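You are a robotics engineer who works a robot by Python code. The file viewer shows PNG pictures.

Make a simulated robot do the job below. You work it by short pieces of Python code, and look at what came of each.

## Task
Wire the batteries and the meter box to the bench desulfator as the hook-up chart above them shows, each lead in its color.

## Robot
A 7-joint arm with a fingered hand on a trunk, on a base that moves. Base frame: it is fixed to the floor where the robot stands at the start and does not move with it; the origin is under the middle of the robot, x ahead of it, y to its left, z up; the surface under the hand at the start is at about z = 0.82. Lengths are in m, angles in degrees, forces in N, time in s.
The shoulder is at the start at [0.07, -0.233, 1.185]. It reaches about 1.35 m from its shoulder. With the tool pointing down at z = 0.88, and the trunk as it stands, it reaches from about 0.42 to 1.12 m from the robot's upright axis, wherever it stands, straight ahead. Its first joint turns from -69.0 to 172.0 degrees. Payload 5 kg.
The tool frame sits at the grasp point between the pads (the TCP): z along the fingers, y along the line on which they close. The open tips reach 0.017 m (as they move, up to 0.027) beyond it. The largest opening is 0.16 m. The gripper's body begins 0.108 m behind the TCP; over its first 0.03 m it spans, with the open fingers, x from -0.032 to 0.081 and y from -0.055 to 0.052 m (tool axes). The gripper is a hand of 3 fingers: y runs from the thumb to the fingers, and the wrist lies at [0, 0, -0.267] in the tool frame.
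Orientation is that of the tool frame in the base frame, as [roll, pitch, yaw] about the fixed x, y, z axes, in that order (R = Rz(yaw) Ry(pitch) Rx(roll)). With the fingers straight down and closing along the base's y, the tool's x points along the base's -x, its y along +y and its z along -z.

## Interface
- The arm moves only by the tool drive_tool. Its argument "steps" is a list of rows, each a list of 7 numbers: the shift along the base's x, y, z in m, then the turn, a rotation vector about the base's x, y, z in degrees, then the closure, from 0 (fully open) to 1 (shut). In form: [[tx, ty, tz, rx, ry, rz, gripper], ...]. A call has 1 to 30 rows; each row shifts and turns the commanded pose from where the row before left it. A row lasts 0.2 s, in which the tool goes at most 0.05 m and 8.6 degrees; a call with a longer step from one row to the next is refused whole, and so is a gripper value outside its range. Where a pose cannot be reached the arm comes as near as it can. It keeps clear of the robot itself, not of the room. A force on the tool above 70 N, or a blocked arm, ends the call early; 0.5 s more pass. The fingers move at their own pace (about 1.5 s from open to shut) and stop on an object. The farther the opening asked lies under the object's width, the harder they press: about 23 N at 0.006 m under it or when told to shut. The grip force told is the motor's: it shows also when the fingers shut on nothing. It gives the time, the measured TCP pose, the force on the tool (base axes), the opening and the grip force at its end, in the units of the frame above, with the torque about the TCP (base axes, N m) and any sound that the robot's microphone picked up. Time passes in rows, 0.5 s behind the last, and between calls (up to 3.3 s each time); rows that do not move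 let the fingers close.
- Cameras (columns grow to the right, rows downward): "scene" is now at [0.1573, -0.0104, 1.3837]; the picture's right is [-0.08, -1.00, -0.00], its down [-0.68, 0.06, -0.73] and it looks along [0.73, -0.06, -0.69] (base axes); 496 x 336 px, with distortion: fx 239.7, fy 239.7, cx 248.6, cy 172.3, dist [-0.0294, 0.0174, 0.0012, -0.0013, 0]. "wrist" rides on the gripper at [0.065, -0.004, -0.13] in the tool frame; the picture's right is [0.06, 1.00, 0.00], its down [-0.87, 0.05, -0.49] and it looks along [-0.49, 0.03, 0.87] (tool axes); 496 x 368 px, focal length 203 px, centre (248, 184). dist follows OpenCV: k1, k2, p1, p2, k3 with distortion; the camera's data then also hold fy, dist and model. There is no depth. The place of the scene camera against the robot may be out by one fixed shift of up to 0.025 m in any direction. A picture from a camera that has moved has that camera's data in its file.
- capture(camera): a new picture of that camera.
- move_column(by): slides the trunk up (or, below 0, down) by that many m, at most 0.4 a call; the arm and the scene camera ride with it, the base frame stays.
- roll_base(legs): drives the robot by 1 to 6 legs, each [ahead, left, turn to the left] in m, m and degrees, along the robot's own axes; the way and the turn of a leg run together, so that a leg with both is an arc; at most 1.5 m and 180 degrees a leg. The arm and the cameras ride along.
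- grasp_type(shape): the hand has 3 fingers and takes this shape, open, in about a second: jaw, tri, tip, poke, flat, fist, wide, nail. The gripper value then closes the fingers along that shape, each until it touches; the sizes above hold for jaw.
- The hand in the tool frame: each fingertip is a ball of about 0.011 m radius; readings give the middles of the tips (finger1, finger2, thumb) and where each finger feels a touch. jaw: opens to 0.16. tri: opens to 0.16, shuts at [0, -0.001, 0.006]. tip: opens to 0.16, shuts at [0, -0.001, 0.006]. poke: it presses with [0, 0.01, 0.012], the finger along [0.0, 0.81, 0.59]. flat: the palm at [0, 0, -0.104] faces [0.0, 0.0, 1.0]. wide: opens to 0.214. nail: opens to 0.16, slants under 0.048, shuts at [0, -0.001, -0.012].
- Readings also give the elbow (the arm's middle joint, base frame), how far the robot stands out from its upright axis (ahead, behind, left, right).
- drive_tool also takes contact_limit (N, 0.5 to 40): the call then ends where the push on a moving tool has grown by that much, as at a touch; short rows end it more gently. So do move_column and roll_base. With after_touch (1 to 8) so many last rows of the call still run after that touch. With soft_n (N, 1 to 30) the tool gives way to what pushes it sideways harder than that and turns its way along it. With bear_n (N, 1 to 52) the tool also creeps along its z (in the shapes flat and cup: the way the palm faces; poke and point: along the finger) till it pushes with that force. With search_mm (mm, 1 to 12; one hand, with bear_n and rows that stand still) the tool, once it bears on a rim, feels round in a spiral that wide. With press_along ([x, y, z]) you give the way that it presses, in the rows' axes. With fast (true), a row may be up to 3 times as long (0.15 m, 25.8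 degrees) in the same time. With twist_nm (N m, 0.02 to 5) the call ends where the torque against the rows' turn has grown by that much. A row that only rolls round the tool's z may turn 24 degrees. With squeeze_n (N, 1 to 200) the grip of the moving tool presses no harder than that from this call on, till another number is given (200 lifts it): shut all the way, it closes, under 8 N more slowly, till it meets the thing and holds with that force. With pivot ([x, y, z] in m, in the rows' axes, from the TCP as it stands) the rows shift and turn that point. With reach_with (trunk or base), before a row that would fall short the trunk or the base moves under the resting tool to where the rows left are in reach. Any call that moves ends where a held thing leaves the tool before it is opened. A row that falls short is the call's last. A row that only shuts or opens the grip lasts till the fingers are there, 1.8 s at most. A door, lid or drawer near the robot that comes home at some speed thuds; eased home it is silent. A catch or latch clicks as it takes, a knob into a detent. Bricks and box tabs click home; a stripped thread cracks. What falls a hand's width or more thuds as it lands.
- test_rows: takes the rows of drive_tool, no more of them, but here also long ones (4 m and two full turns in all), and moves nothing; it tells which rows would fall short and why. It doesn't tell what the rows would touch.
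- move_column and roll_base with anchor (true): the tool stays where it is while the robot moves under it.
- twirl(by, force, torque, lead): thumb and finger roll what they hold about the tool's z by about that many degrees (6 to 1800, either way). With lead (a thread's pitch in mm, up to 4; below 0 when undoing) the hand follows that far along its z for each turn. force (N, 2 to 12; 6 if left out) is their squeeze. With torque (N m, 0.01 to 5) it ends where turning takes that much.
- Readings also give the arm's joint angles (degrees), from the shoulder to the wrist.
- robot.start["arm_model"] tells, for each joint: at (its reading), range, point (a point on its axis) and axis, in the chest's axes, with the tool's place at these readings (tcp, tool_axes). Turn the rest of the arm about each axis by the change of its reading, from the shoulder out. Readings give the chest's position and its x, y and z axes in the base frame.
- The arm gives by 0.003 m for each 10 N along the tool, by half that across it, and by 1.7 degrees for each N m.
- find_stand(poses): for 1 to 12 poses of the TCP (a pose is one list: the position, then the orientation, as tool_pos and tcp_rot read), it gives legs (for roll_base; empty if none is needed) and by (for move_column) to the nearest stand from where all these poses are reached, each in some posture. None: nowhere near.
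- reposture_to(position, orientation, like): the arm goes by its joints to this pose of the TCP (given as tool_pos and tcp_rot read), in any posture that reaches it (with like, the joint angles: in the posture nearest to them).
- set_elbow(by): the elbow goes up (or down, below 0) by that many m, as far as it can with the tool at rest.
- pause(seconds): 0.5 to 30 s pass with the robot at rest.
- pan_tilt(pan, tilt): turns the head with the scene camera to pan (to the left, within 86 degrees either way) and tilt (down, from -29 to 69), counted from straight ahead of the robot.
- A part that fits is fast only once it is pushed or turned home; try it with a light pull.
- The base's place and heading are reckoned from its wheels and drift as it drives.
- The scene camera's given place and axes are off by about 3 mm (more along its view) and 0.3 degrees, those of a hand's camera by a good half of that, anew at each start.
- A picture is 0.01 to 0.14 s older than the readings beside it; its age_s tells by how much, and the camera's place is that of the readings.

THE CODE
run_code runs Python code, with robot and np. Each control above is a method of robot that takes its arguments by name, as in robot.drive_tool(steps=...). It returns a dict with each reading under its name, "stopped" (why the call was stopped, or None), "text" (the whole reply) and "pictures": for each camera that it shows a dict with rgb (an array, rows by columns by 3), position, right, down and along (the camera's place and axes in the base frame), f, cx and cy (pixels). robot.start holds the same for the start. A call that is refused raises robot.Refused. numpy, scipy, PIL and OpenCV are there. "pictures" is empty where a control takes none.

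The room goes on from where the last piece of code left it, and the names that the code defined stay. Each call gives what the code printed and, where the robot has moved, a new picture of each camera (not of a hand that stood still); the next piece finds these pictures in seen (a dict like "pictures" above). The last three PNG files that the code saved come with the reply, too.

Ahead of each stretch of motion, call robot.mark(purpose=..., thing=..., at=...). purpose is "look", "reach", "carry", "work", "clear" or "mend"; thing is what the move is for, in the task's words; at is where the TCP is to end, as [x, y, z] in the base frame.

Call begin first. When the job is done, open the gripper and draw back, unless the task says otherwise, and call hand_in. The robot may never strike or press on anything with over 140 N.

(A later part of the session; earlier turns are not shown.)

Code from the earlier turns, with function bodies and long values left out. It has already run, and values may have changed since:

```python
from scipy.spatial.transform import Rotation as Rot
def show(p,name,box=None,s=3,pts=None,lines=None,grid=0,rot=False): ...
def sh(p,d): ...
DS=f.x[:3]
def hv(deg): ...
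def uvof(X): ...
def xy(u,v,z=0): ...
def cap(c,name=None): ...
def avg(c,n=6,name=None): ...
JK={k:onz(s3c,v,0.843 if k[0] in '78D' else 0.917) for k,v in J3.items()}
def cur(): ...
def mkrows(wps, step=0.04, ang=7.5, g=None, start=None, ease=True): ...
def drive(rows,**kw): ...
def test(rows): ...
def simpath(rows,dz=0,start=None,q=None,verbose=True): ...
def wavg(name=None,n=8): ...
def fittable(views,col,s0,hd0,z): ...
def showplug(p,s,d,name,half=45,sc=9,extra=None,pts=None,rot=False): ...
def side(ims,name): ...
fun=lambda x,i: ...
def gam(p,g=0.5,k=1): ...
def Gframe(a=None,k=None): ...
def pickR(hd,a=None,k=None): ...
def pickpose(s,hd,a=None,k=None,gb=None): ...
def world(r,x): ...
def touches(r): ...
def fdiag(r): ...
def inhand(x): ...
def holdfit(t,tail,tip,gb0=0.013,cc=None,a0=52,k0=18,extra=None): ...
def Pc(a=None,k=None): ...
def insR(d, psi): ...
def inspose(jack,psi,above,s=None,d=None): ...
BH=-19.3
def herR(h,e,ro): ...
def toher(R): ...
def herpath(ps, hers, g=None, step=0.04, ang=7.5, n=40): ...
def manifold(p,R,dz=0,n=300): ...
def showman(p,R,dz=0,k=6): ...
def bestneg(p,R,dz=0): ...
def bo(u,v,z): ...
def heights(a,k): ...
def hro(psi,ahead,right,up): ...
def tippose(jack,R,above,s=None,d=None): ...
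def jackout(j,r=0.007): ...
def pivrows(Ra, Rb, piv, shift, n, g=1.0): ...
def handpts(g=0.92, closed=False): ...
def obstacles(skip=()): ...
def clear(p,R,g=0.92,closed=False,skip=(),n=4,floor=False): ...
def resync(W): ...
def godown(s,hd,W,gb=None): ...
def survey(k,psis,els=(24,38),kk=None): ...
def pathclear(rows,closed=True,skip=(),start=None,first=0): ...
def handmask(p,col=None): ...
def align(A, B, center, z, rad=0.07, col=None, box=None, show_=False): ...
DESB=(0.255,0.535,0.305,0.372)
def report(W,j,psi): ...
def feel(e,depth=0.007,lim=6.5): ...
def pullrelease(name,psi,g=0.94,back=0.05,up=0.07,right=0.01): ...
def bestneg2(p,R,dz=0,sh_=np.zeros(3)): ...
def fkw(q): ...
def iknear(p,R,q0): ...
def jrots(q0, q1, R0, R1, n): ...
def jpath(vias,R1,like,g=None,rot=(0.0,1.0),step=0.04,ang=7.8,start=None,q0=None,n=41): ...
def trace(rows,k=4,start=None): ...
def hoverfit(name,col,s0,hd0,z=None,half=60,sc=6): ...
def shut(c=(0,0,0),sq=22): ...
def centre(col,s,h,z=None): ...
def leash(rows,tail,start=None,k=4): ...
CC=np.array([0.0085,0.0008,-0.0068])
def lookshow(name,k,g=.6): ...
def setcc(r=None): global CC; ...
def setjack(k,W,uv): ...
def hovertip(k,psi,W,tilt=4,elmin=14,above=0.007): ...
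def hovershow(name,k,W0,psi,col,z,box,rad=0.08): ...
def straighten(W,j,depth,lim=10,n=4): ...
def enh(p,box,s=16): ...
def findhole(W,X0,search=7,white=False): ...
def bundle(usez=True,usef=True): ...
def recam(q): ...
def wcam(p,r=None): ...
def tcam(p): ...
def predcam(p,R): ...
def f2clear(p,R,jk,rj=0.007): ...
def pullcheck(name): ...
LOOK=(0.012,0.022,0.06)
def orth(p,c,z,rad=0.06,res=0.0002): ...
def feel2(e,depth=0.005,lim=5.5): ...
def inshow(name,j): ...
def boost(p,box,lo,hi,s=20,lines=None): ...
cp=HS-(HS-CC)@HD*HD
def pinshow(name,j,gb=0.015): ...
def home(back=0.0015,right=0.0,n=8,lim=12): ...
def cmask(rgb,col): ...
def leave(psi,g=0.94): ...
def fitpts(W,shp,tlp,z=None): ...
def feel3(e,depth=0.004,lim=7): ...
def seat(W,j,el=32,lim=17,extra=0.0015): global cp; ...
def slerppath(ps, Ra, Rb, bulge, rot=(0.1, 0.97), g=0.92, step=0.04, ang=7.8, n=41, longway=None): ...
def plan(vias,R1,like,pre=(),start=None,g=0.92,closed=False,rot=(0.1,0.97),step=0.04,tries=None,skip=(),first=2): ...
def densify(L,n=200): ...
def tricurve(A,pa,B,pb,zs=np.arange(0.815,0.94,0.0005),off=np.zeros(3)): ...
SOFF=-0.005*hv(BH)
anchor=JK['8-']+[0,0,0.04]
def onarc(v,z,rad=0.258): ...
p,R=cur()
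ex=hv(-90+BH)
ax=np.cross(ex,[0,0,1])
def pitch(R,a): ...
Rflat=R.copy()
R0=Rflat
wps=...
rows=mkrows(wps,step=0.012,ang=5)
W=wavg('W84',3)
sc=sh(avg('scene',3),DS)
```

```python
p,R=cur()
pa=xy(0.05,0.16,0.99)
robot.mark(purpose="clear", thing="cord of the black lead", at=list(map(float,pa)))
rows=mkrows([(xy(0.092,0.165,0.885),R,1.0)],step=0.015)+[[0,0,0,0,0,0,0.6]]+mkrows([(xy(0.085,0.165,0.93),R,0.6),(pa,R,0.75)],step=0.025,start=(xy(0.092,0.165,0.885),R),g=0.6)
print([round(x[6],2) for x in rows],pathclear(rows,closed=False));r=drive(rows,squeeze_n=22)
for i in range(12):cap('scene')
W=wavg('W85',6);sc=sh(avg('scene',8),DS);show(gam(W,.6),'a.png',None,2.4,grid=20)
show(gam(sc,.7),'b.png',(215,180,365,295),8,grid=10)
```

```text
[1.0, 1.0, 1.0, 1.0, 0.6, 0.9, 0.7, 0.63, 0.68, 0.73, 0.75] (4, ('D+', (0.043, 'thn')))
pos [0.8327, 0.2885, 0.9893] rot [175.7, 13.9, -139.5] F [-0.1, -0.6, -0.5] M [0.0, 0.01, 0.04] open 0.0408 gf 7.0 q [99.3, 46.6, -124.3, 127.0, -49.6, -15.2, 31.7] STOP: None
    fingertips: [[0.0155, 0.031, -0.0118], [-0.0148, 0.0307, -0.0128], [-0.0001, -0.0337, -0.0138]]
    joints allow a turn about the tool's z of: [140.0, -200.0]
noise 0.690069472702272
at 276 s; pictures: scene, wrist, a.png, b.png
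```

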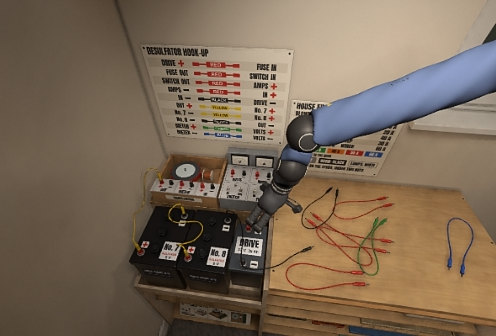

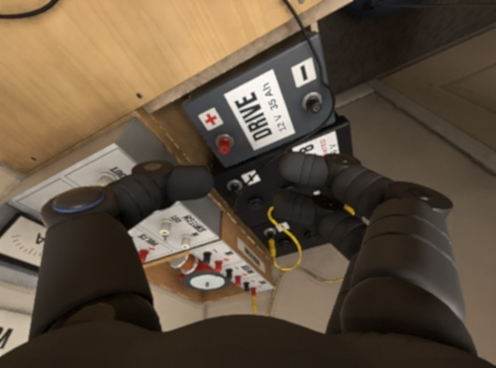

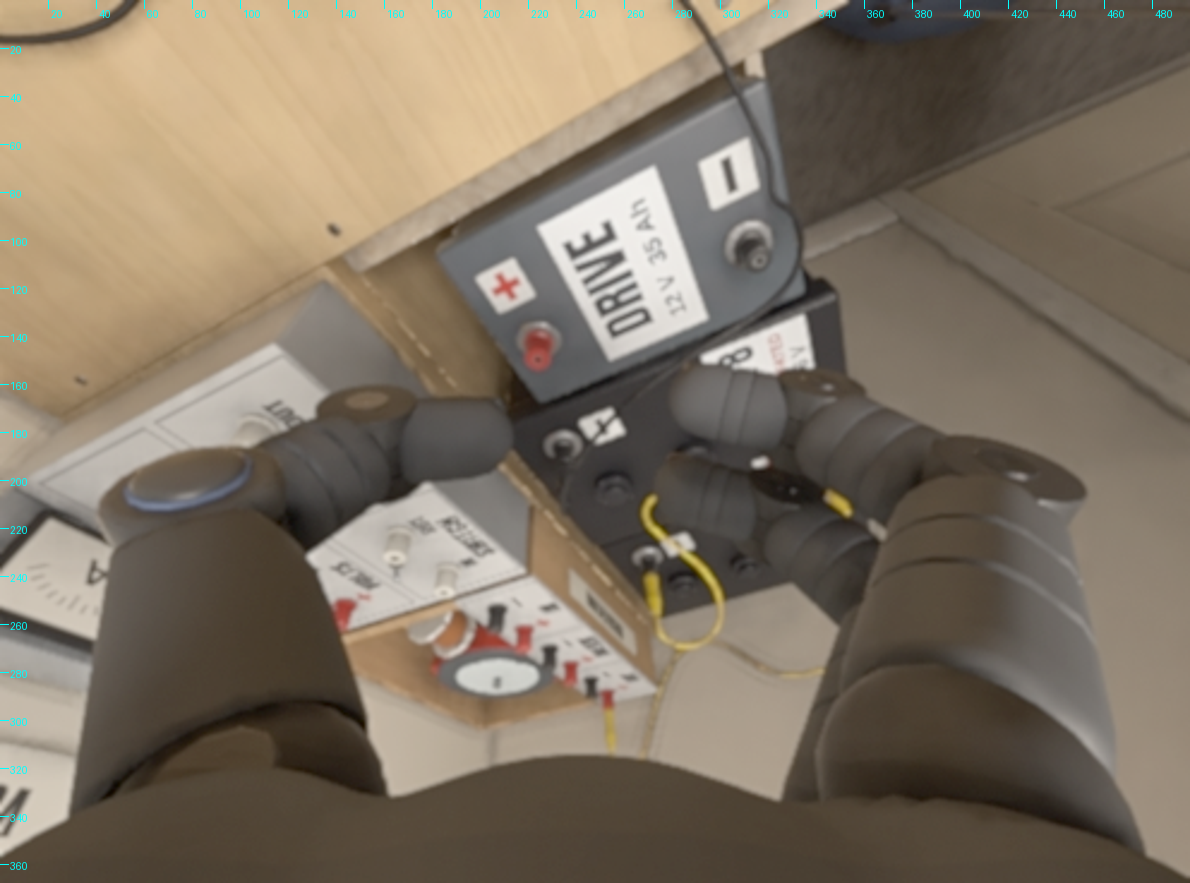

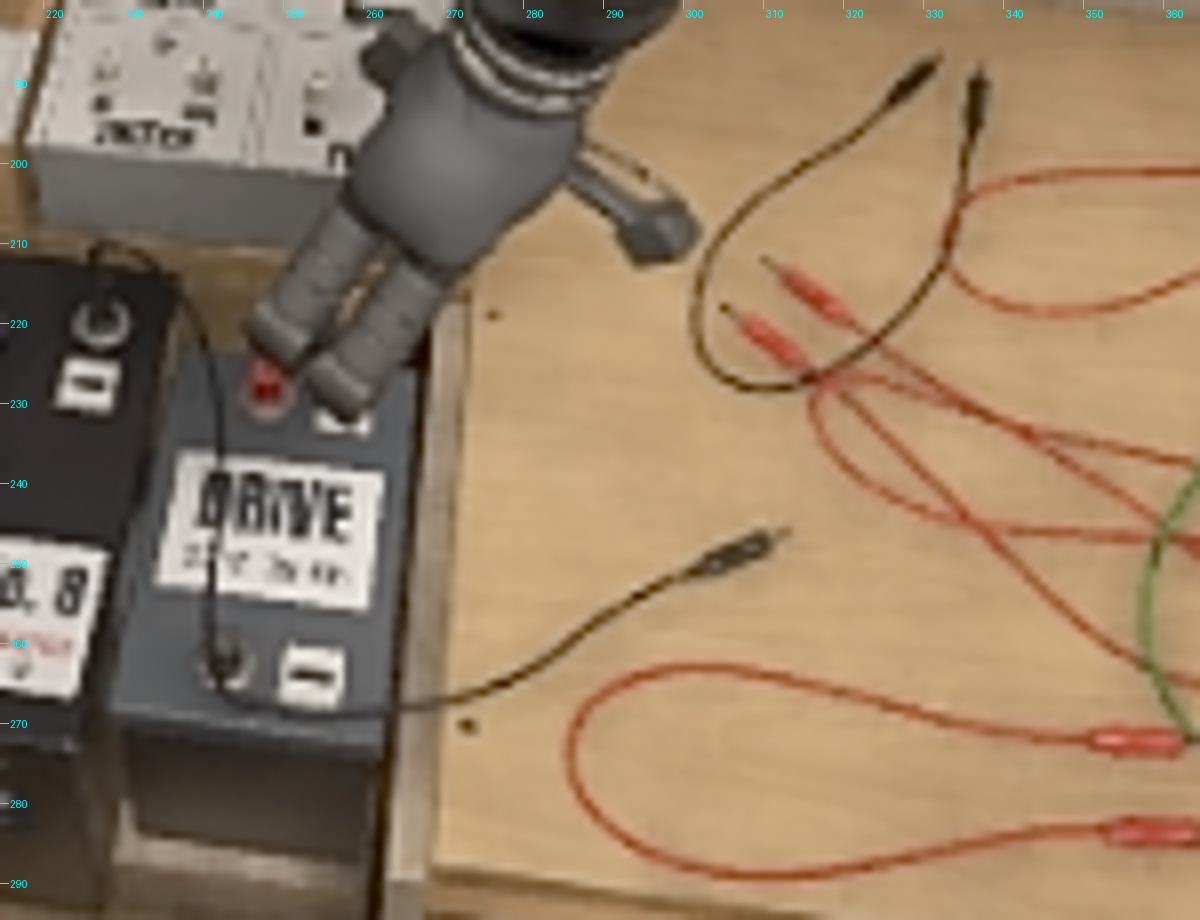

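```python
sB,hB=fitpts(sc,(310.7,247.4),(301.3,251));sB=sB+SOFF
pp,Rp=pickpose(sB,hB);hov=pp+[0,0,0.06];showman(pp,Rp,0,6)
k='OUT-'
for ps in(15,25,35,45):
    for el in(18,32):
        R=herR(ps+BH,el,33);p=JK[k]+[0,0,0.03 if el<20 else .014]-R@cp;print(k,ps,el,clear(p,R,closed=True,skip=(k,),n=3));showman(p,R,0,5)
rows=plan([xy(-0.04,0.16,0.97),hov],Rp,[85,35,-130,114,-75,-15,-150],rot=(0.0,0.97),g=0.92)
trace(rows,3)
```

```text
fitpts [-0.138  0.171  0.826] bench hd -61.8 length 40.5
    [  -7.   14.   -4.  119.  -20. -111.   52.] elbow [-0.32 -0.3   0.94]
    [  13.   44.  -54.  117.   59. -115.   21.] elbow [-0.49 -0.08  1.07]
    [  72.   45. -112.  115.  -84.  -35. -166.] elbow [-0.4   0.18  1.34]
    [  77.   43. -119.  116.  -79.  -33. -165.] elbow [-0.38  0.2   1.37]
    [  94.   30. -147.  117.  -58.  -25. -159.] elbow [-0.27  0.24  1.49]
OUT- 15 18 [('boxes', (0.0032, 'f2p')), ('OUT+plug', (0.0041, 'thm')), ('MET+', (0.0123, 'f1m'))]
    [ 11. -23. -23.  79.  37. -16. 104.] elbow [ 0.08 -0.27  0.99]
    [ 31.  -0. -65.  76.  59. -42. 137.] elbow [-0.05 -0.05  1.01]
    [ 50.   6. -97.  76.  60. -65. 166.] elbow [-0.06  0.1   1.13]
    [  69.    6. -118.   81.   21.  -80. -138.] elbow [-0.04  0.18  1.27]
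    [  88.  -19. -147.   75.  -62.  -58.  -29.] elbow [0.18 0.11 1.44]
OUT- 15 32 [('boxes', (-0.0013, 'f2m')), ('OUT+plug', (-0.001, 'thm')), ('MET+', (0.0027, 'f1m'))]
    [ 15. -23. -25.  79.  46. -33. 101.] elbow [ 0.09 -0.24  1.  ]
    [ 36.   3. -68.  78.  50. -62. 147.] elbow [-0.06  0.    1.04]
    [  54.   11.  -91.   82.   14.  -75. -157.] elbow [-0.1   0.13  1.16]
    [  74.    4. -111.   79.  -44.  -67.  -83.] elbow [-0.01  0.19  1.32]
    [  93.  -17. -147.   78.  -51.  -43.  -37.] elbow [0.17 0.12 1.48]
OUT- 25 18 [('boxes', (0.0032, 'f2p')), ('OUT+plug', (0.0099, 'thm')), ('MET+', (0.0106, 'f1m'))]
    [  8. -23. -17.  84.  21. -21. 100.] elbow [ 0.07 -0.29  0.99]
    [ 29.   5. -62.  82.  44. -40. 142.] elbow [-0.1  -0.04  1.  ]
    [ 49.  12. -94.  82.  46. -56. 171.] elbow [-0.12  0.1   1.12]
    [  71.    9. -122.   84.   25.  -70. -142.] elbow [-0.07  0.19  1.29]
    [  90.  -12. -147.   83.  -38.  -65.  -52.] elbow [0.12 0.15 1.46]
OUT- 25 32 [('boxes', (-0.0013, 'f2m')), ('MET+', (0.0004, 'f1m')), ('OUT+plug', (0.0049, 'thm'))]
    [ 12. -23. -19.  84.  32. -37.  97.] elbow [ 0.08 -0.26  0.99]
    [ 33.   7. -63.  84.  32. -58. 152.] elbow [-0.11 -0.    1.03]
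    [  53.   15.  -89.   85.   10.  -66. -161.] elbow [-0.14  0.14  1.16]
    [  75.   10. -113.   85.  -22.  -63. -106.] elbow [-0.06  0.21  1.32]
    [  94.  -12. -147.   83.  -36.  -48.  -53.] elbow [0.12 0.15 1.5 ]
OUT- 35 18 [('boxes', (0.0032, 'f2p')), ('MET+', (0.0072, 'f2m')), ('MET-', (0.0141, 'f1p'))]
    [  7. -23. -10.  87.   5. -26. 100.] elbow [ 0.06 -0.3   0.98]
    [ 28.  10. -59.  86.  28. -37. 148.] elbow [-0.15 -0.03  1.  ]
    [ 49.  17. -90.  85.  34. -47. 176.] elbow [-0.17  0.11  1.12]
    [  69.   14. -119.   86.   30.  -57. -153.] elbow [-0.11  0.2   1.27]
    [  89.   -2. -147.   87.    4.  -65.  -96.] elbow [0.04 0.2  1.45]
OUT- 35 32 [('boxes', (-0.0013, 'f2m')), ('MET+', (0.0, 'f1m')), ('OUT+plug', (0.0109, 'thm'))]
    [ 11. -23. -13.  87.  16. -42.  96.] elbow [ 0.07 -0.27  0.99]
    [ 32.  10. -58.  87.  14. -53. 158.] elbow [-0.15 -0.    1.02]
    [  53.   18.  -87.   87.    4.  -56. -163.] elbow [-0.17  0.14  1.16]
    [  74.   14. -115.   87.   -8.  -55. -123.] elbow [-0.11  0.21  1.32]
    [  94.   -5. -147.   87.  -17.  -49.  -75.] elbow [0.07 0.18 1.5 ]
OUT- 45 18 [('MET+', (-0.0005, 'f2m')), ('boxes', (0.0032, 'f2p')), ('MET-', (0.0107, 'f1p'))]
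    [  8. -23.  -3.  88. -12. -31. 101.] elbow [ 0.06 -0.29  0.98]
    [ 28.  14. -56.  88.  13. -32. 153.] elbow [-0.19 -0.02  1.01]
    [ 47.  21. -86.  87.  22. -37. 178.] elbow [-0.21  0.11  1.12]
    [  67.   18. -115.   87.   28.  -44. -157.] elbow [-0.16  0.2   1.26]
    [  87.    4. -147.   87.   26.  -55. -121.] elbow [-0.02  0.22  1.42]
OUT- 45 32 [('boxes', (-0.0013, 'f2m')), ('MET+', (0.0007, 'f1m')), ('MET-', (0.0087, 'f1p'))]
    [ 11. -23.  -6.  88.  -1. -47.  98.] elbow [ 0.07 -0.26  0.99]
    [ 32.  13. -54.  88.  -2. -46. 163.] elbow [-0.18  0.01  1.03]
    [  53.   21.  -84.   88.   -2.  -46. -165.] elbow [-0.2   0.14  1.16]
    [  73.   18. -113.   88.   -1.  -45. -136.] elbow [-0.14  0.22  1.31]
    [  93.    1. -147.   88.   -0.  -45.  -97.] elbow [0.02 0.21 1.49]
bulge [0 0 0] rows 28 q [  92.   38. -134.  122.  -72.  -26. -159.] err 0.000 margin 12 clear 131
28 every row is in reach
fingertips at the last pose, as now bent (base frame): [[0.803, 0.12, 0.898], [0.789, 0.095, 0.907], [0.739, 0.135, 0.891]]
   2 [0.02 0.16 0.99] head 72 el 78 roll 173
   5 [-0.    0.16  0.98] head 61 el 82 roll 139
   8 [-0.02  0.16  0.98] head 37 el 84 roll 93
   11 [-0.04  0.16  0.97] head -3 el 85 roll 31
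   14 [-0.06  0.16  0.96] head -33 el 83 roll -23
   17 [-0.07  0.16  0.95] head -48 el 80 roll -60
   20 [-0.09  0.16  0.94] head -56 el 77 roll -90
   23 [-0.1   0.16  0.92] head -60 el 74 roll -116
   26 [-0.13  0.16  0.89] head -62 el 70 roll -141
   27 [-0.13  0.16  0.88] head -62 el 70 roll -144
at 276 s; pictures: scene, wrist
```

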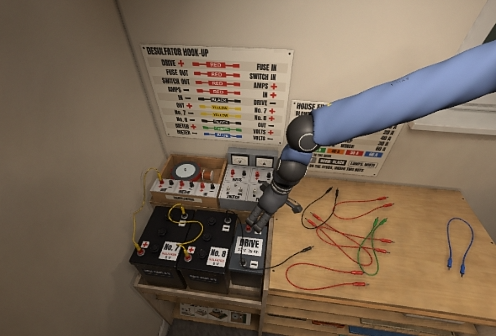

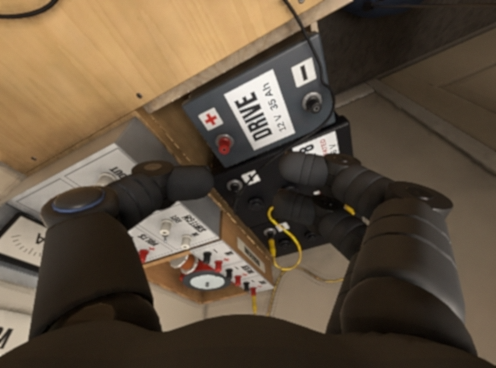

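```python
for i,x in enumerate(rows):x[6]=float(min(0.92,0.75+0.02*(i+1)))
robot.mark(purpose="reach", thing="free plug of the black lead from No. 8 −", at=list(map(float,pp)))
r=drive(rows)
W,s,h=hoverfit('W86','black',sB,hB)
```

```text
pos [0.768, 0.117, 0.8849] rot [167.9, 16.0, 61.2] F [-0.1, -0.4, 0.3] M [0.0, -0.01, 0.02] open 0.0126 gf 0.0 q [92.9, 37.4, -135.7, 122.1, -70.6, -26.2, -158.2] STOP: None
    fingertips: [[0.0153, 0.0171, -0.0121], [-0.0153, 0.0161, -0.0123], [-0.0006, -0.0187, -0.0131]]
    joints allow a turn about the tool's z of: [330.0, -10.0]
fit [0.7758 0.1113 0.8255] [-0.136  0.165  0.826] hd -78.5 (bench -59.2) e 0.213
at 282 s; pictures: scene, wrist, a.png
```

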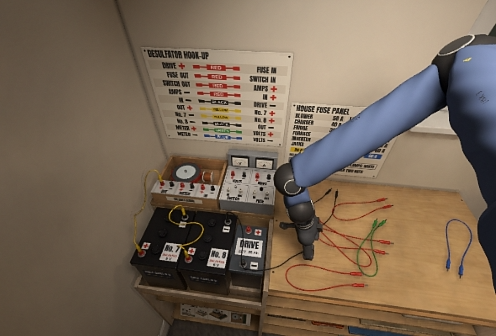

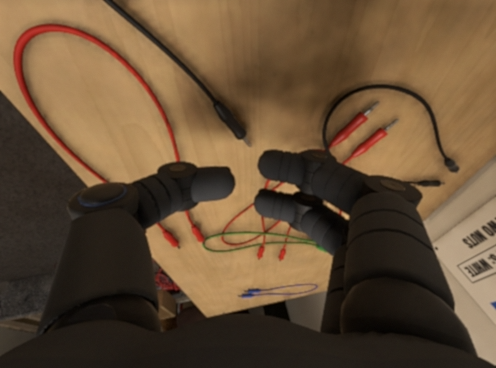

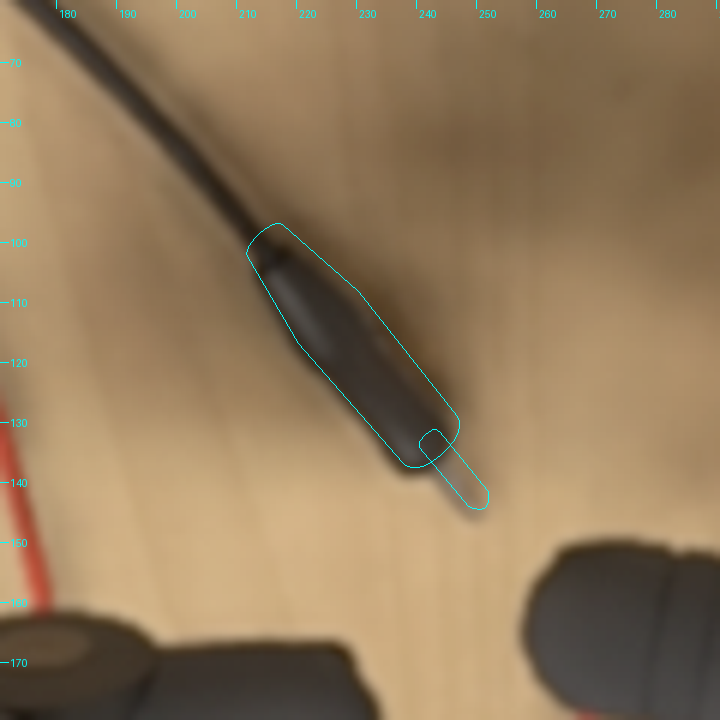

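```python
s,h=fitpts(W,(241,134.8),(214.5,102));GB=0.019
pp,Rp=pickpose(s,h)
r=godown(s,h,W)
W=wavg('W87');c=pp-W['tp'];print('correction along %.1f left %.1f z %.1f'%(c@hv(h)*1e3,c@hv(h+90)*1e3,c[2]*1e3))
showplug(gam(W,.6),s,hv(h),'a.png',50,7)
```

```text
fitpts [-0.138  0.164  0.826] bench hd -60.2 length 39.7
pos [0.7687, 0.1192, 0.8233] rot [168.0, 16.1, 62.8] F [-0.4, -0.9, -0.3] M [-0.04, -0.01, -0.01] open 0.0128 gf 0.1 q [85.6, 37.4, -133.3, 116.9, -69.2, -30.4, -162.8] STOP: stopped in row 12: the force on the tool changed by as much as was asked; the commanded pose now lies on the row's line, as far along as the tool got
    fingertips: [[0.0153, 0.0171, -0.0121], [-0.0153, 0.0161, -0.0123], [-0.0004, -0.0175, -0.0127]]
    joints allow a turn about the tool's z of: [340.0, -10.0]
    stopped in row 12: the force on the tool changed by as much as was asked; the commanded pose now lies on the row's line, as far along as the tool got
    f1 z 0.8338 
    f2 z 0.8423 
    th z 0.8319 
off target [0.0007 0.0014 0.0001]
correction along 0.5 left -0.9 z -0.6
at 286 s; pictures: scene, wrist, a.png
```

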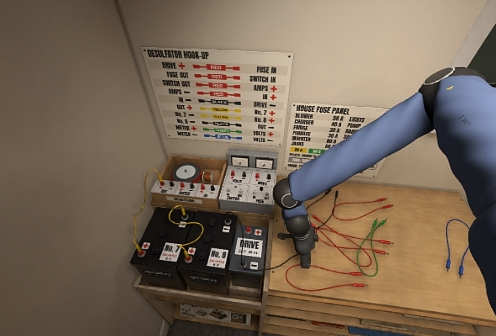

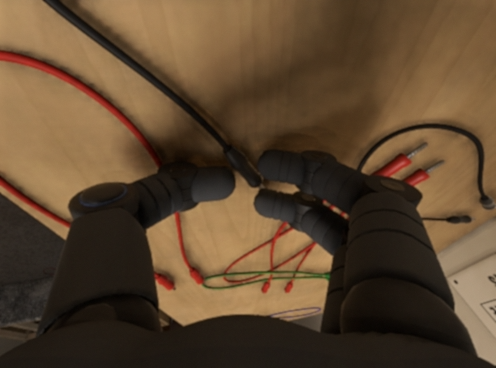

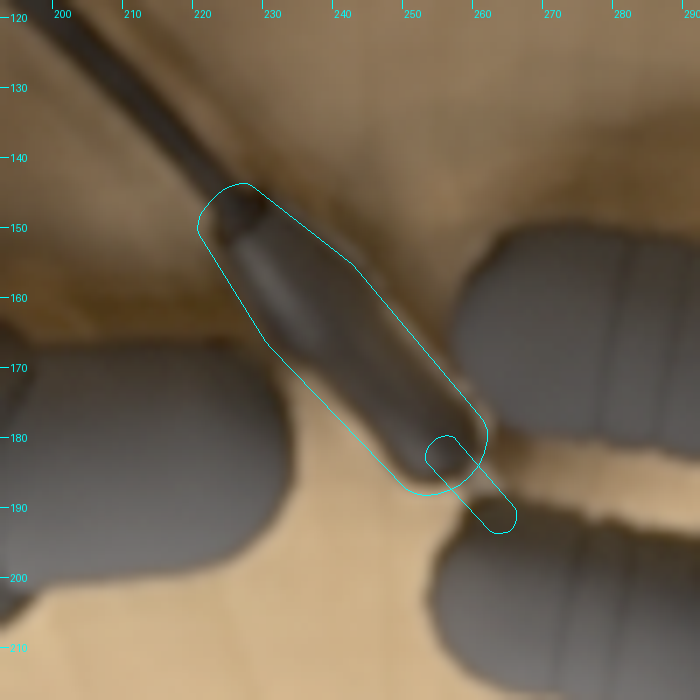

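```python
r=shut((0,0,0))
W=wavg('W88');show(gam(W,.5),'a.png',(200,120,300,220),7,grid=10)
k='OUT-';psi=29+BH
Ri=herR(psi,20,34);pj=tippose(JK[k],Ri,0.007);pl=pj+hro(psi,*LOOK);p,R=cur()
rows=plan([p+[0,0,0.05],xy(-0.04,0.15,0.99),xy(0.15,0.2,1.06),pl+bo(-0.07,-0.04,0.03),pl],Ri,[71,9,-122,84,25,-70,-142],g=1.0,closed=True,rot=(0.08,0.95),step=0.035)
trace(rows,3)
```

```text
pos [0.7689, 0.1184, 0.822] rot [168.0, 16.0, 62.8] F [-0.1, -0.6, 1.4] M [0.01, -0.04, -0.01] open 0.0001 gf 20.5 q [85.4, 37.4, -133.4, 116.7, -69.0, -30.6, -162.9] STOP: None
    mean force: [0.09, 0.11, 0.92]
    fingertips: [[0.0139, 0.0119, -0.0127], [-0.0156, 0.0029, -0.0148], [0.0002, -0.0106, -0.014]]
    touch: [[0.0117, 0.0068, -0.0074], -, [0.0053, -0.0025, -0.0085]]
    joints allow a turn about the tool's z of: [340.0, -10.0]
    f1 z 0.8325 ('touch rel', array([-0.0052, -0.0016, -0.0054]), 'z 0.8271')
    f2 z 0.8408 
    th z 0.8330 ('touch rel', array([ 0.0098, -0.0007, -0.005 ]), 'z 0.8280')
GAP 0.0225
bulge [ 0. 20.  0.] rows 24 q [  78.   14. -120.   90.   10.  -66. -130.] err 0.000 margin 9 clear 54
bulge [-20.  -0.  -0.] rows 24 q [  80.   13. -123.   91.    7.  -67. -124.] err 0.000 margin 9 clear 54
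bulge [20.  0.  0.] rows 24 q [  75.   15. -117.   90.   14.  -66. -137.] err 0.000 margin 9 clear 54
24 every row is in reach
fingertips at the last pose, as now bent (base frame): [[1.166, 0.58, 1.013], [1.153, 0.602, 0.996], [1.16, 0.606, 1.014]]
   2 [-0.12  0.16  0.9 ] head -60 el 73 roll -143
   5 [-0.05  0.15  0.98] head -52 el 81 roll -128
   8 [0.03 0.16 1.03] head 34 el 83 roll -30
   11 [0.13 0.19 1.06] head 49 el 71 roll 1
   14 [0.22 0.23 1.06] head 44 el 56 roll 11
   17 [0.3  0.29 1.05] head 37 el 41 roll 20
   20 [0.39 0.34 1.03] head 31 el 27 roll 29
   23 [0.46 0.38 1.  ] head 29 el 20 roll 34
at 287 s; pictures: scene, wrist, a.png
```

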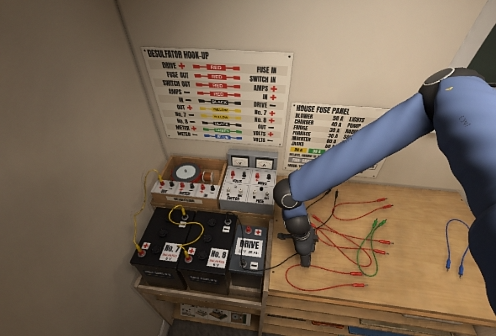

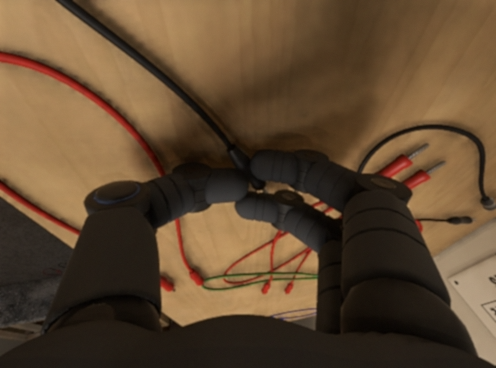

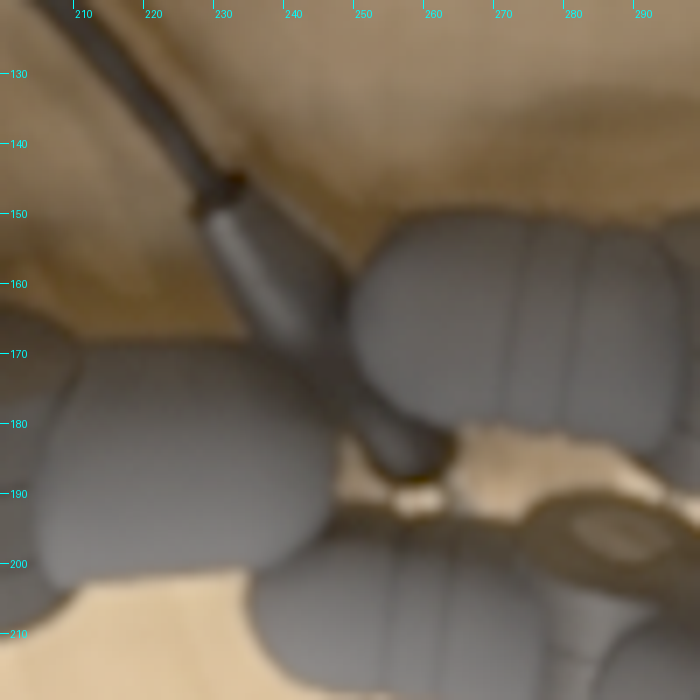

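```python
rows=plan([p+[0,0,0.05],xy(-0.06,0.15,1.03),xy(0.13,0.2,1.15),pl+bo(-0.09,-0.05,0.07),pl],Ri,[71,9,-122,84,25,-70,-142],g=1.0,closed=True,rot=(0.08,0.95),step=0.038,tries=[(0,0,0),(0,20,0),(20,0,0)])
trace(rows,3);n1=int(len(rows)*0.56)
robot.mark(purpose="carry", thing="black lead's second plug to OUT −", at=list(map(float,pj)))
r=drive(rows[:n1]);print(np.round(uvof(cur()[0]),3))
sc=sh(avg('scene',4),DS);show(gam(sc,.55),'b.png',(150,160,310,290),8,grid=10)
```

```text
bulge [ 0 20  0] rows 24 q [  79.   13. -122.   91.    8.  -66. -126.] err 0.000 margin 9 clear 54
bulge [20  0  0] rows 25 q [  76.   15. -117.   90.   13.  -66. -136.] err 0.000 margin 4 clear 54
bulge [0 0 0] rows 24 q [  77.   14. -119.   90.   11.  -66. -131.] err 0.000 margin 4 clear 54
24 every row is in reach
fingertips at the last pose, as now bent (base frame): [[1.167, 0.58, 1.013], [1.153, 0.602, 0.996], [1.16, 0.606, 1.014]]
   2 [-0.12  0.16  0.92] head -60 el 73 roll -143
   5 [-0.07  0.15  1.02] head -52 el 81 roll -128
   8 [0.01 0.16 1.1 ] head 32 el 83 roll -32
   11 [0.11 0.19 1.15] head 49 el 72 roll 0
   14 [0.21 0.24 1.14] head 44 el 56 roll 11
   17 [0.3  0.29 1.11] head 37 el 41 roll 20
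   20 [0.39 0.34 1.06] head 31 el 26 roll 30
   23 [0.46 0.38 1.  ] head 29 el 20 roll 34
pos [0.9034, 0.3584, 1.1503] rot [-177.9, -23.1, 23.6] F [1.0, 0.6, -0.1] M [0.01, 0.04, 0.0] open 0.0001 gf 21.7 q [106.1, 41.0, -110.5, 129.8, -62.5, -16.7, -118.3] STOP: None
    fingertips: [[0.0139, 0.0119, -0.0127], [-0.0156, 0.0029, -0.0148], [0.0003, -0.0086, -0.0141]]
    touch: [[0.0109, 0.0055, -0.0083], -, [0.0042, -0.0021, -0.008]]
    joints allow a turn about the tool's z of: [290.0, -50.0]
[0.14  0.204 1.15 ]
noise 0.7783051985340228
at 292 s; pictures: scene, wrist, b.png
```

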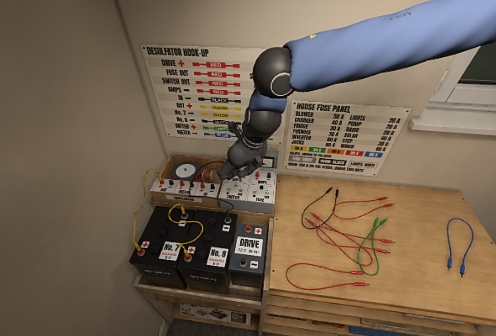

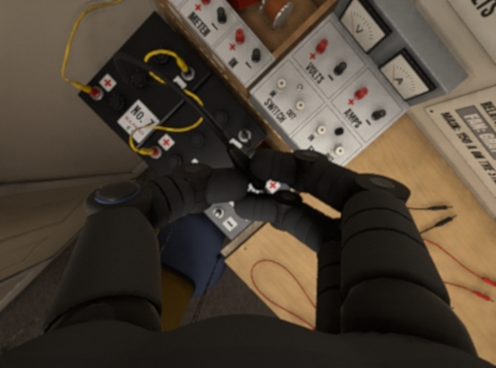

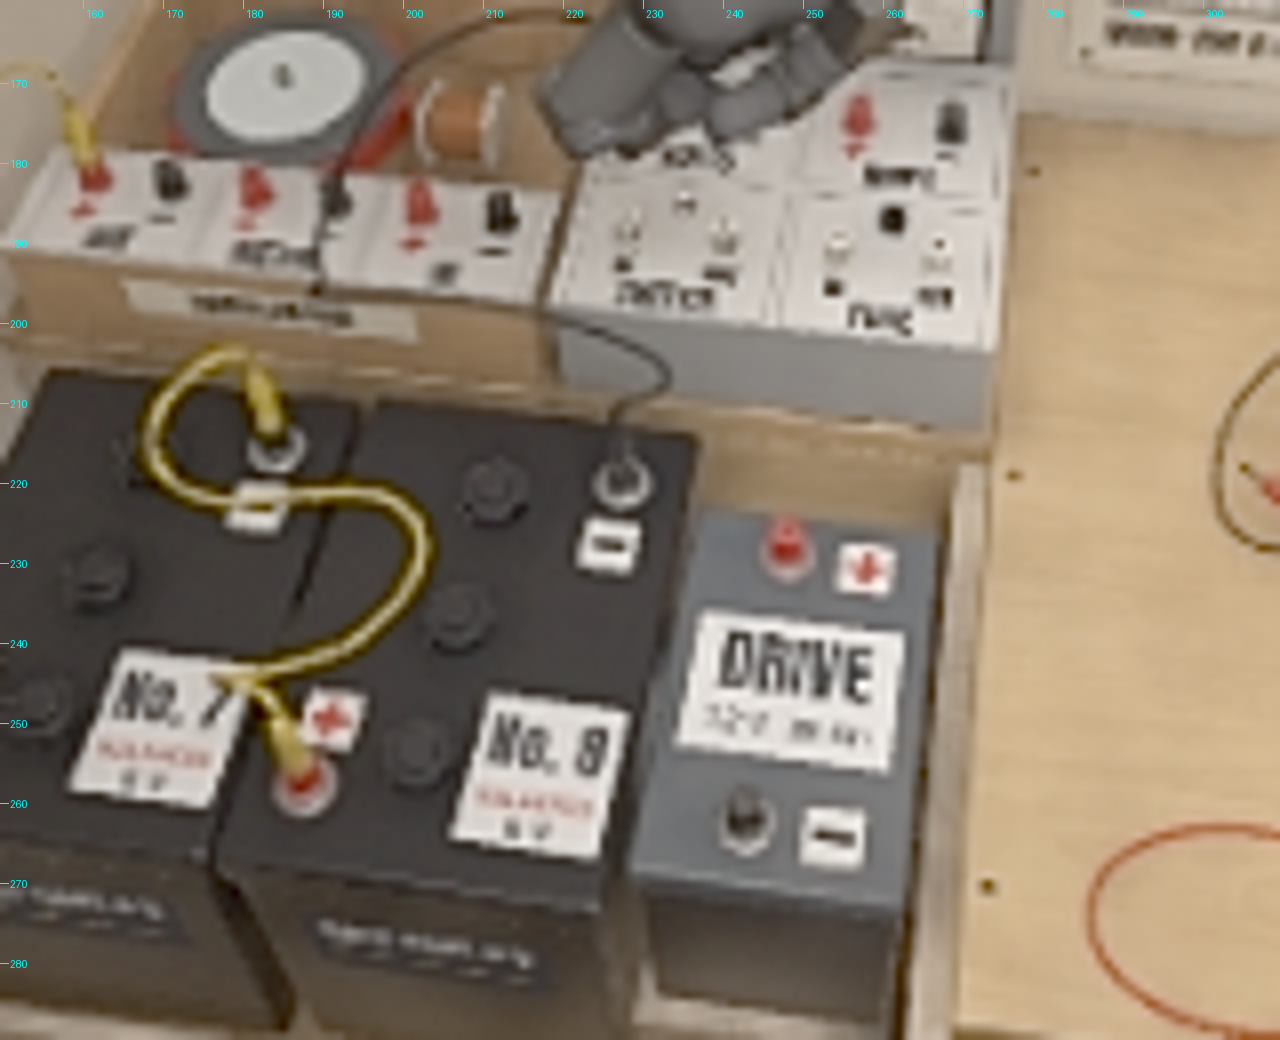

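```python
Wtop=wavg('W89',16)
r=drive(rows[n1:])
for i in range(6):cap('scene')
W=lookshow('W90',k,.6)
show(gam(W,.7),'b.png',None,2.4)
```

```text
pos [1.1706, 0.5991, 1.0044] rot [-123.3, -50.8, -53.2] F [0.2, -0.6, 0.5] M [-0.01, 0.0, 0.01] open 0.0001 gf 22.0 q [86.0, 10.2, -127.4, 92.8, -3.7, -67.7, -108.4] STOP: None
    fingertips: [[0.0139, 0.0119, -0.0127], [-0.0156, 0.0029, -0.0148], [0.0003, -0.0086, -0.0141]]
    touch: [[0.0105, 0.0056, -0.0073], -, [0.0038, -0.002, -0.0079]]
    joints allow a turn about the tool's z of: [280.0, -110.0]
jack predicted [275.4294 244.651 ]
at 295 s; pictures: scene, wrist, a.png, b.png
```

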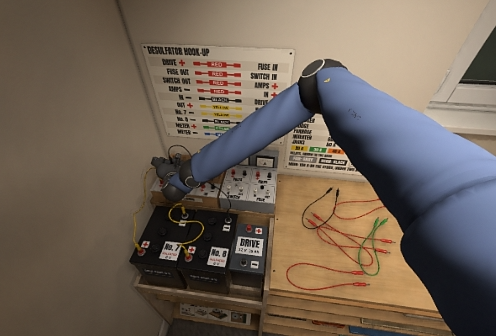

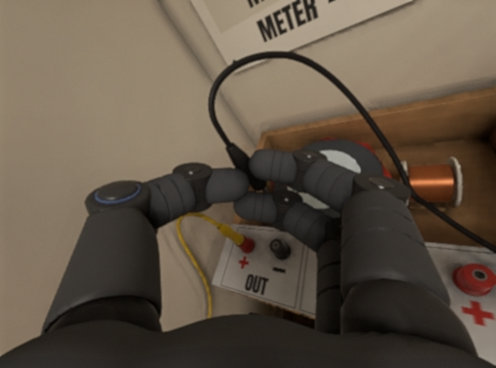

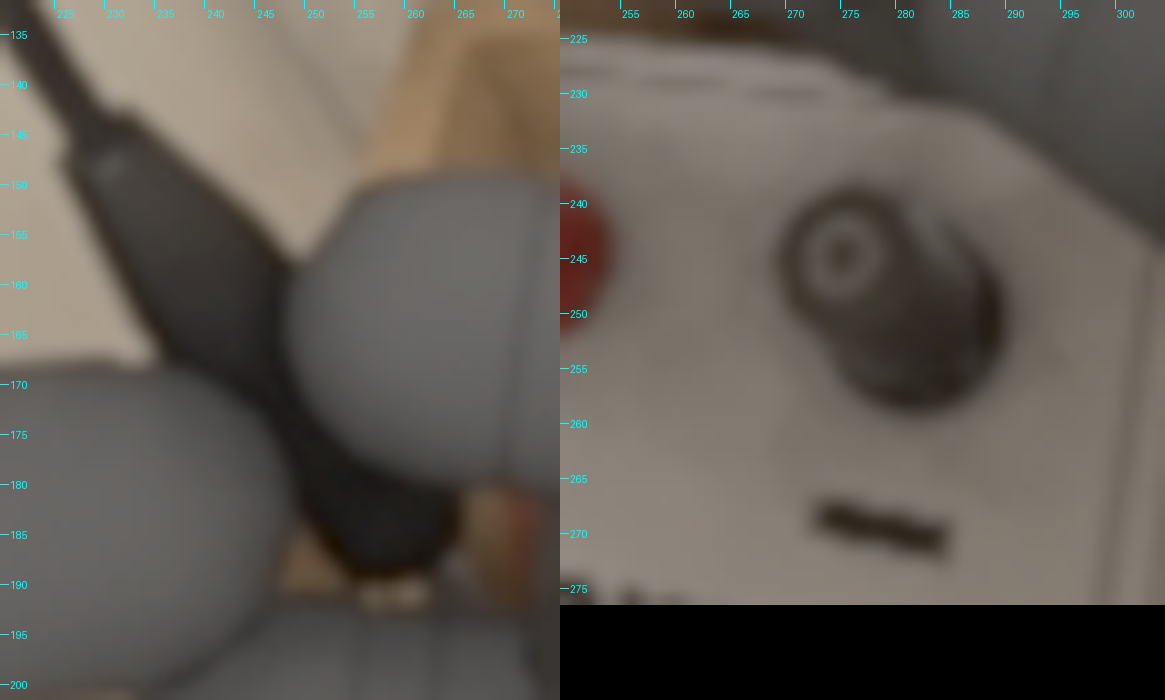

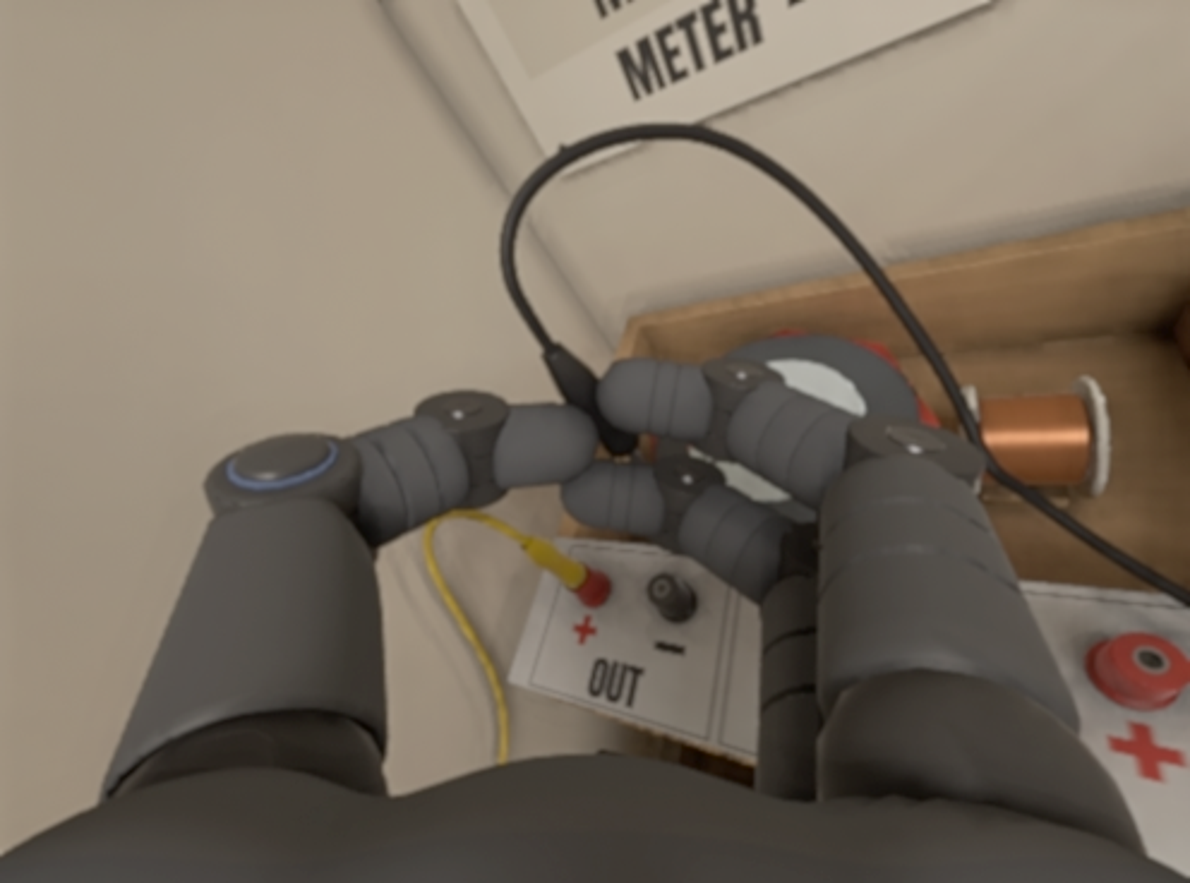

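```python
setcc();HS,HD=holdfit(tcam(W),np.array([229.6,145.0]),None,gb0=0.0175,extra=np.array([259.0,183.8]),a0=75,k0=33)
setjack(k,W,(275.2,244.8));W0=W
gb=(HS-CC)@HD;cp=HS-gb*HD;kk=np.degrees(np.arctan2(HD[1],-HD[0]))
for el in(26,32,38,44):
    for ro in(kk,kk-5):
        R=herR(psi,el,ro);p=JK[k]+[0,0,gb-0.001]-R@cp;print(el,round(ro),clear(p,R,closed=True,skip=(k,),n=3),f2clear(p,R,JK[k]))
rows,ph,Ri=hovertip(k,psi,W,tilt=3,above=0.006)
test(rows)
r=drive(rows)
W,j,e=hovershow('W91',k,W0,psi,'black',0.896,DESB,0.08)
report(W,JK[k],psi)
c=JK[k]+hro(psi,-0.02,-0.01,0);side([orth(W0,c,0.896),orth(W,c,0.896)],'b.png')
```

```text
hold [ 0.0082  0.0019 -0.0068 74.4283 33.6994  0.0163] res [ 1.   0.9  0.4 -0.6 -0.2  0.2 -0.4  0.4] tip [-0.0177  0.0191  0.0019]
OUT- moved mm [-0.1  0.3  0. ]
26 34 [('boxes', (-0.0022, 'f2m')), ('MET+', (-0.0002, 'f1m')), ('OUT+plug', (0.0087, 'thm'))] (np.float64(0.6), 'f2d')
26 29 [('boxes', (-0.0016, 'f2m')), ('MET+', (0.0023, 'f1m')), ('OUT+plug', (0.0099, 'thm'))] (np.float64(-0.2), 'f2d')
32 34 [('boxes', (0.0008, 'f2m')), ('MET+', (0.002, 'f1m')), ('OUT+plug', (0.0068, 'thm'))] (np.float64(1.8), 'f2d')
32 29 [('boxes', (0.0013, 'f2m')), ('MET+', (0.004, 'f1m')), ('OUT+plug', (0.0083, 'thm'))] (np.float64(1.1), 'f2d')
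38 34 [('MET+', (0.0038, 'f1m')), ('boxes', (0.004, 'f2m')), ('OUT+plug', (0.005, 'thm'))] (np.float64(3.1), 'f2d')
38 29 [('boxes', (0.0045, 'f2m')), ('MET+', (0.0057, 'f1m')), ('OUT+plug', (0.0067, 'thm'))] (np.float64(2.5), 'f2d')
44 34 [('OUT+plug', (0.0031, 'thm')), ('MET+', (0.0057, 'f1m')), ('boxes', (0.0073, 'f2m'))] (np.float64(4.5), 'f2d')
44 29 [('OUT+plug', (0.005, 'thm')), ('MET+', (0.0075, 'f1m')), ('boxes', (0.0078, 'f2m'))] (np.float64(3.9), 'f2d')
el 19 [('boxes', (0.0006, 'f2p')), ('MET+', (0.0074, 'f1m')), ('OUT+plug', (0.0097, 'thm')), ('MET-', (0.017, 'f1p'))]
5 every row is in reach
fingertips at the last pose, as now bent (base frame): [[1.153, 0.602, 0.954], [1.139, 0.624, 0.936], [1.146, 0.627, 0.953]]
pos [1.1597, 0.6232, 0.9454] rot [-120.9, -52.2, -55.2] F [0.6, -0.9, 0.2] M [0.05, 0.0, 0.0] open 0.0001 gf 22.4 q [83.6, 4.2, -134.1, 87.5, 2.0, -69.7, -106.8] STOP: None
    fingertips: [[0.0139, 0.0119, -0.0127], [-0.0156, 0.0029, -0.0148], [0.0003, -0.0086, -0.0141]]
    touch: [[0.0105, 0.0045, -0.0082], -, [0.0042, -0.0017, -0.0079]]
    joints allow a turn about the tool's z of: [290.0, -100.0]
align mm [ 1.06 -0.23 -0.  ] ncc 0.97 n 5297
tip->jack ahead -2.1 right 0.4 down 6.5 mm pin lean ahead -2.7 right 0.1 deg
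tip->jack ahead -3.1 right -0.0 down 6.5 mm pin lean ahead -2.7 right 0.1 deg
at 296 s; pictures: scene, wrist, a.png, b.png
```

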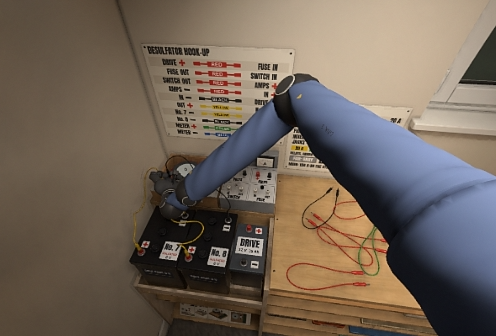

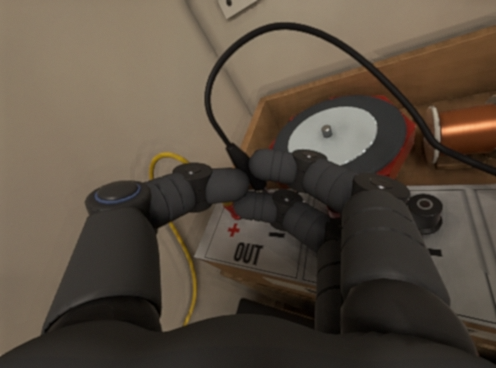

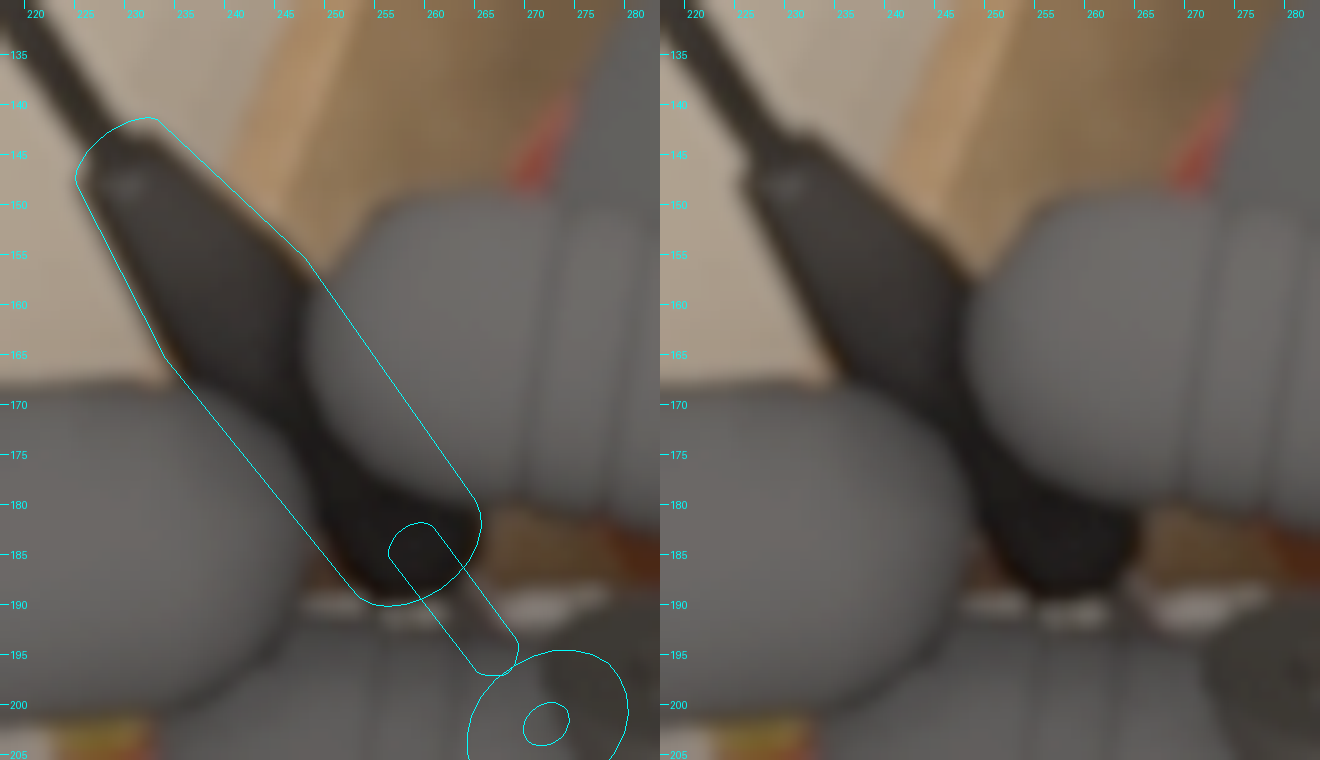

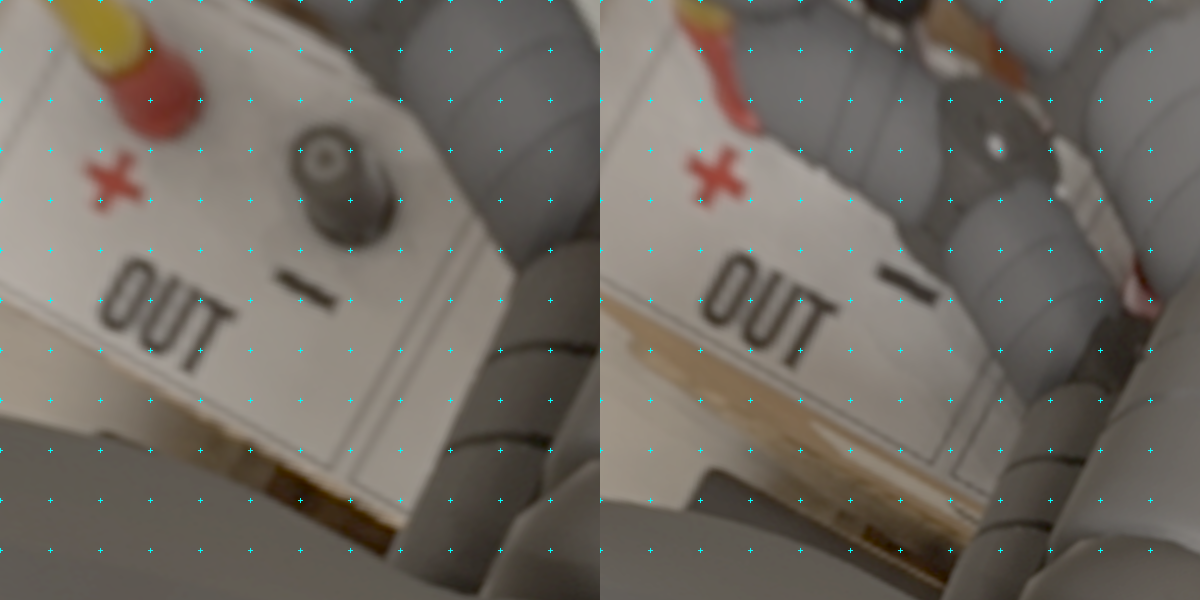

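```python
e=report(W,j,psi);e[:2]*=0.75
robot.mark(purpose="carry", thing="black lead's second plug into OUT −", at=list(map(float,cur()[0]+e+[0,0,-0.004])))
r=feel3(e,0.0045)
W=wavg('W92',12);dx=align(W0,W,JK[k],0.896,0.08,'black',DESB);j=JK[k]+dx;W=inshow('W92',j)
```

```text
tip->jack ahead -2.1 right 0.4 down 6.5 mm pin lean ahead -2.7 right 0.1 deg
pos [1.158, 0.6213, 0.9373] rot [-121.2, -52.2, -54.9] F [-2.6, 0.3, 1.5] M [0.01, 0.04, -0.04] open 0.0001 gf 21.7 q [83.2, 4.0, -134.4, 87.0, 2.0, -69.6, -106.5] STOP: stopped in row 8: the force on the tool changed by as much as was asked; the commanded pose now lies on the row's line, as far along as the tool got
    fingertips: [[0.0153, 0.0111, -0.0118], [-0.0143, 0.0021, -0.0155], [0.0003, -0.0086, -0.0141]]
    touch: [[0.0108, 0.0048, -0.0082], [-0.0118, 0.0073, -0.0114], [0.0043, -0.0026, -0.0078]]
    joints allow a turn about the tool's z of: [300.0, -100.0]
    stopped in row 8: the force on the tool changed by as much as was asked; the commanded pose now lies on the row's line, as far along as the tool got
align mm [ 0.04 -0.75 -0.01] ncc 0.96 n 5065
tip->jack ahead -1.3 right 0.3 down -0.9 mm pin lean ahead -2.9 right 0.1 deg
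(np.float64(2.3), 'f2d')
at 298 s; pictures: scene, wrist, a.png
```

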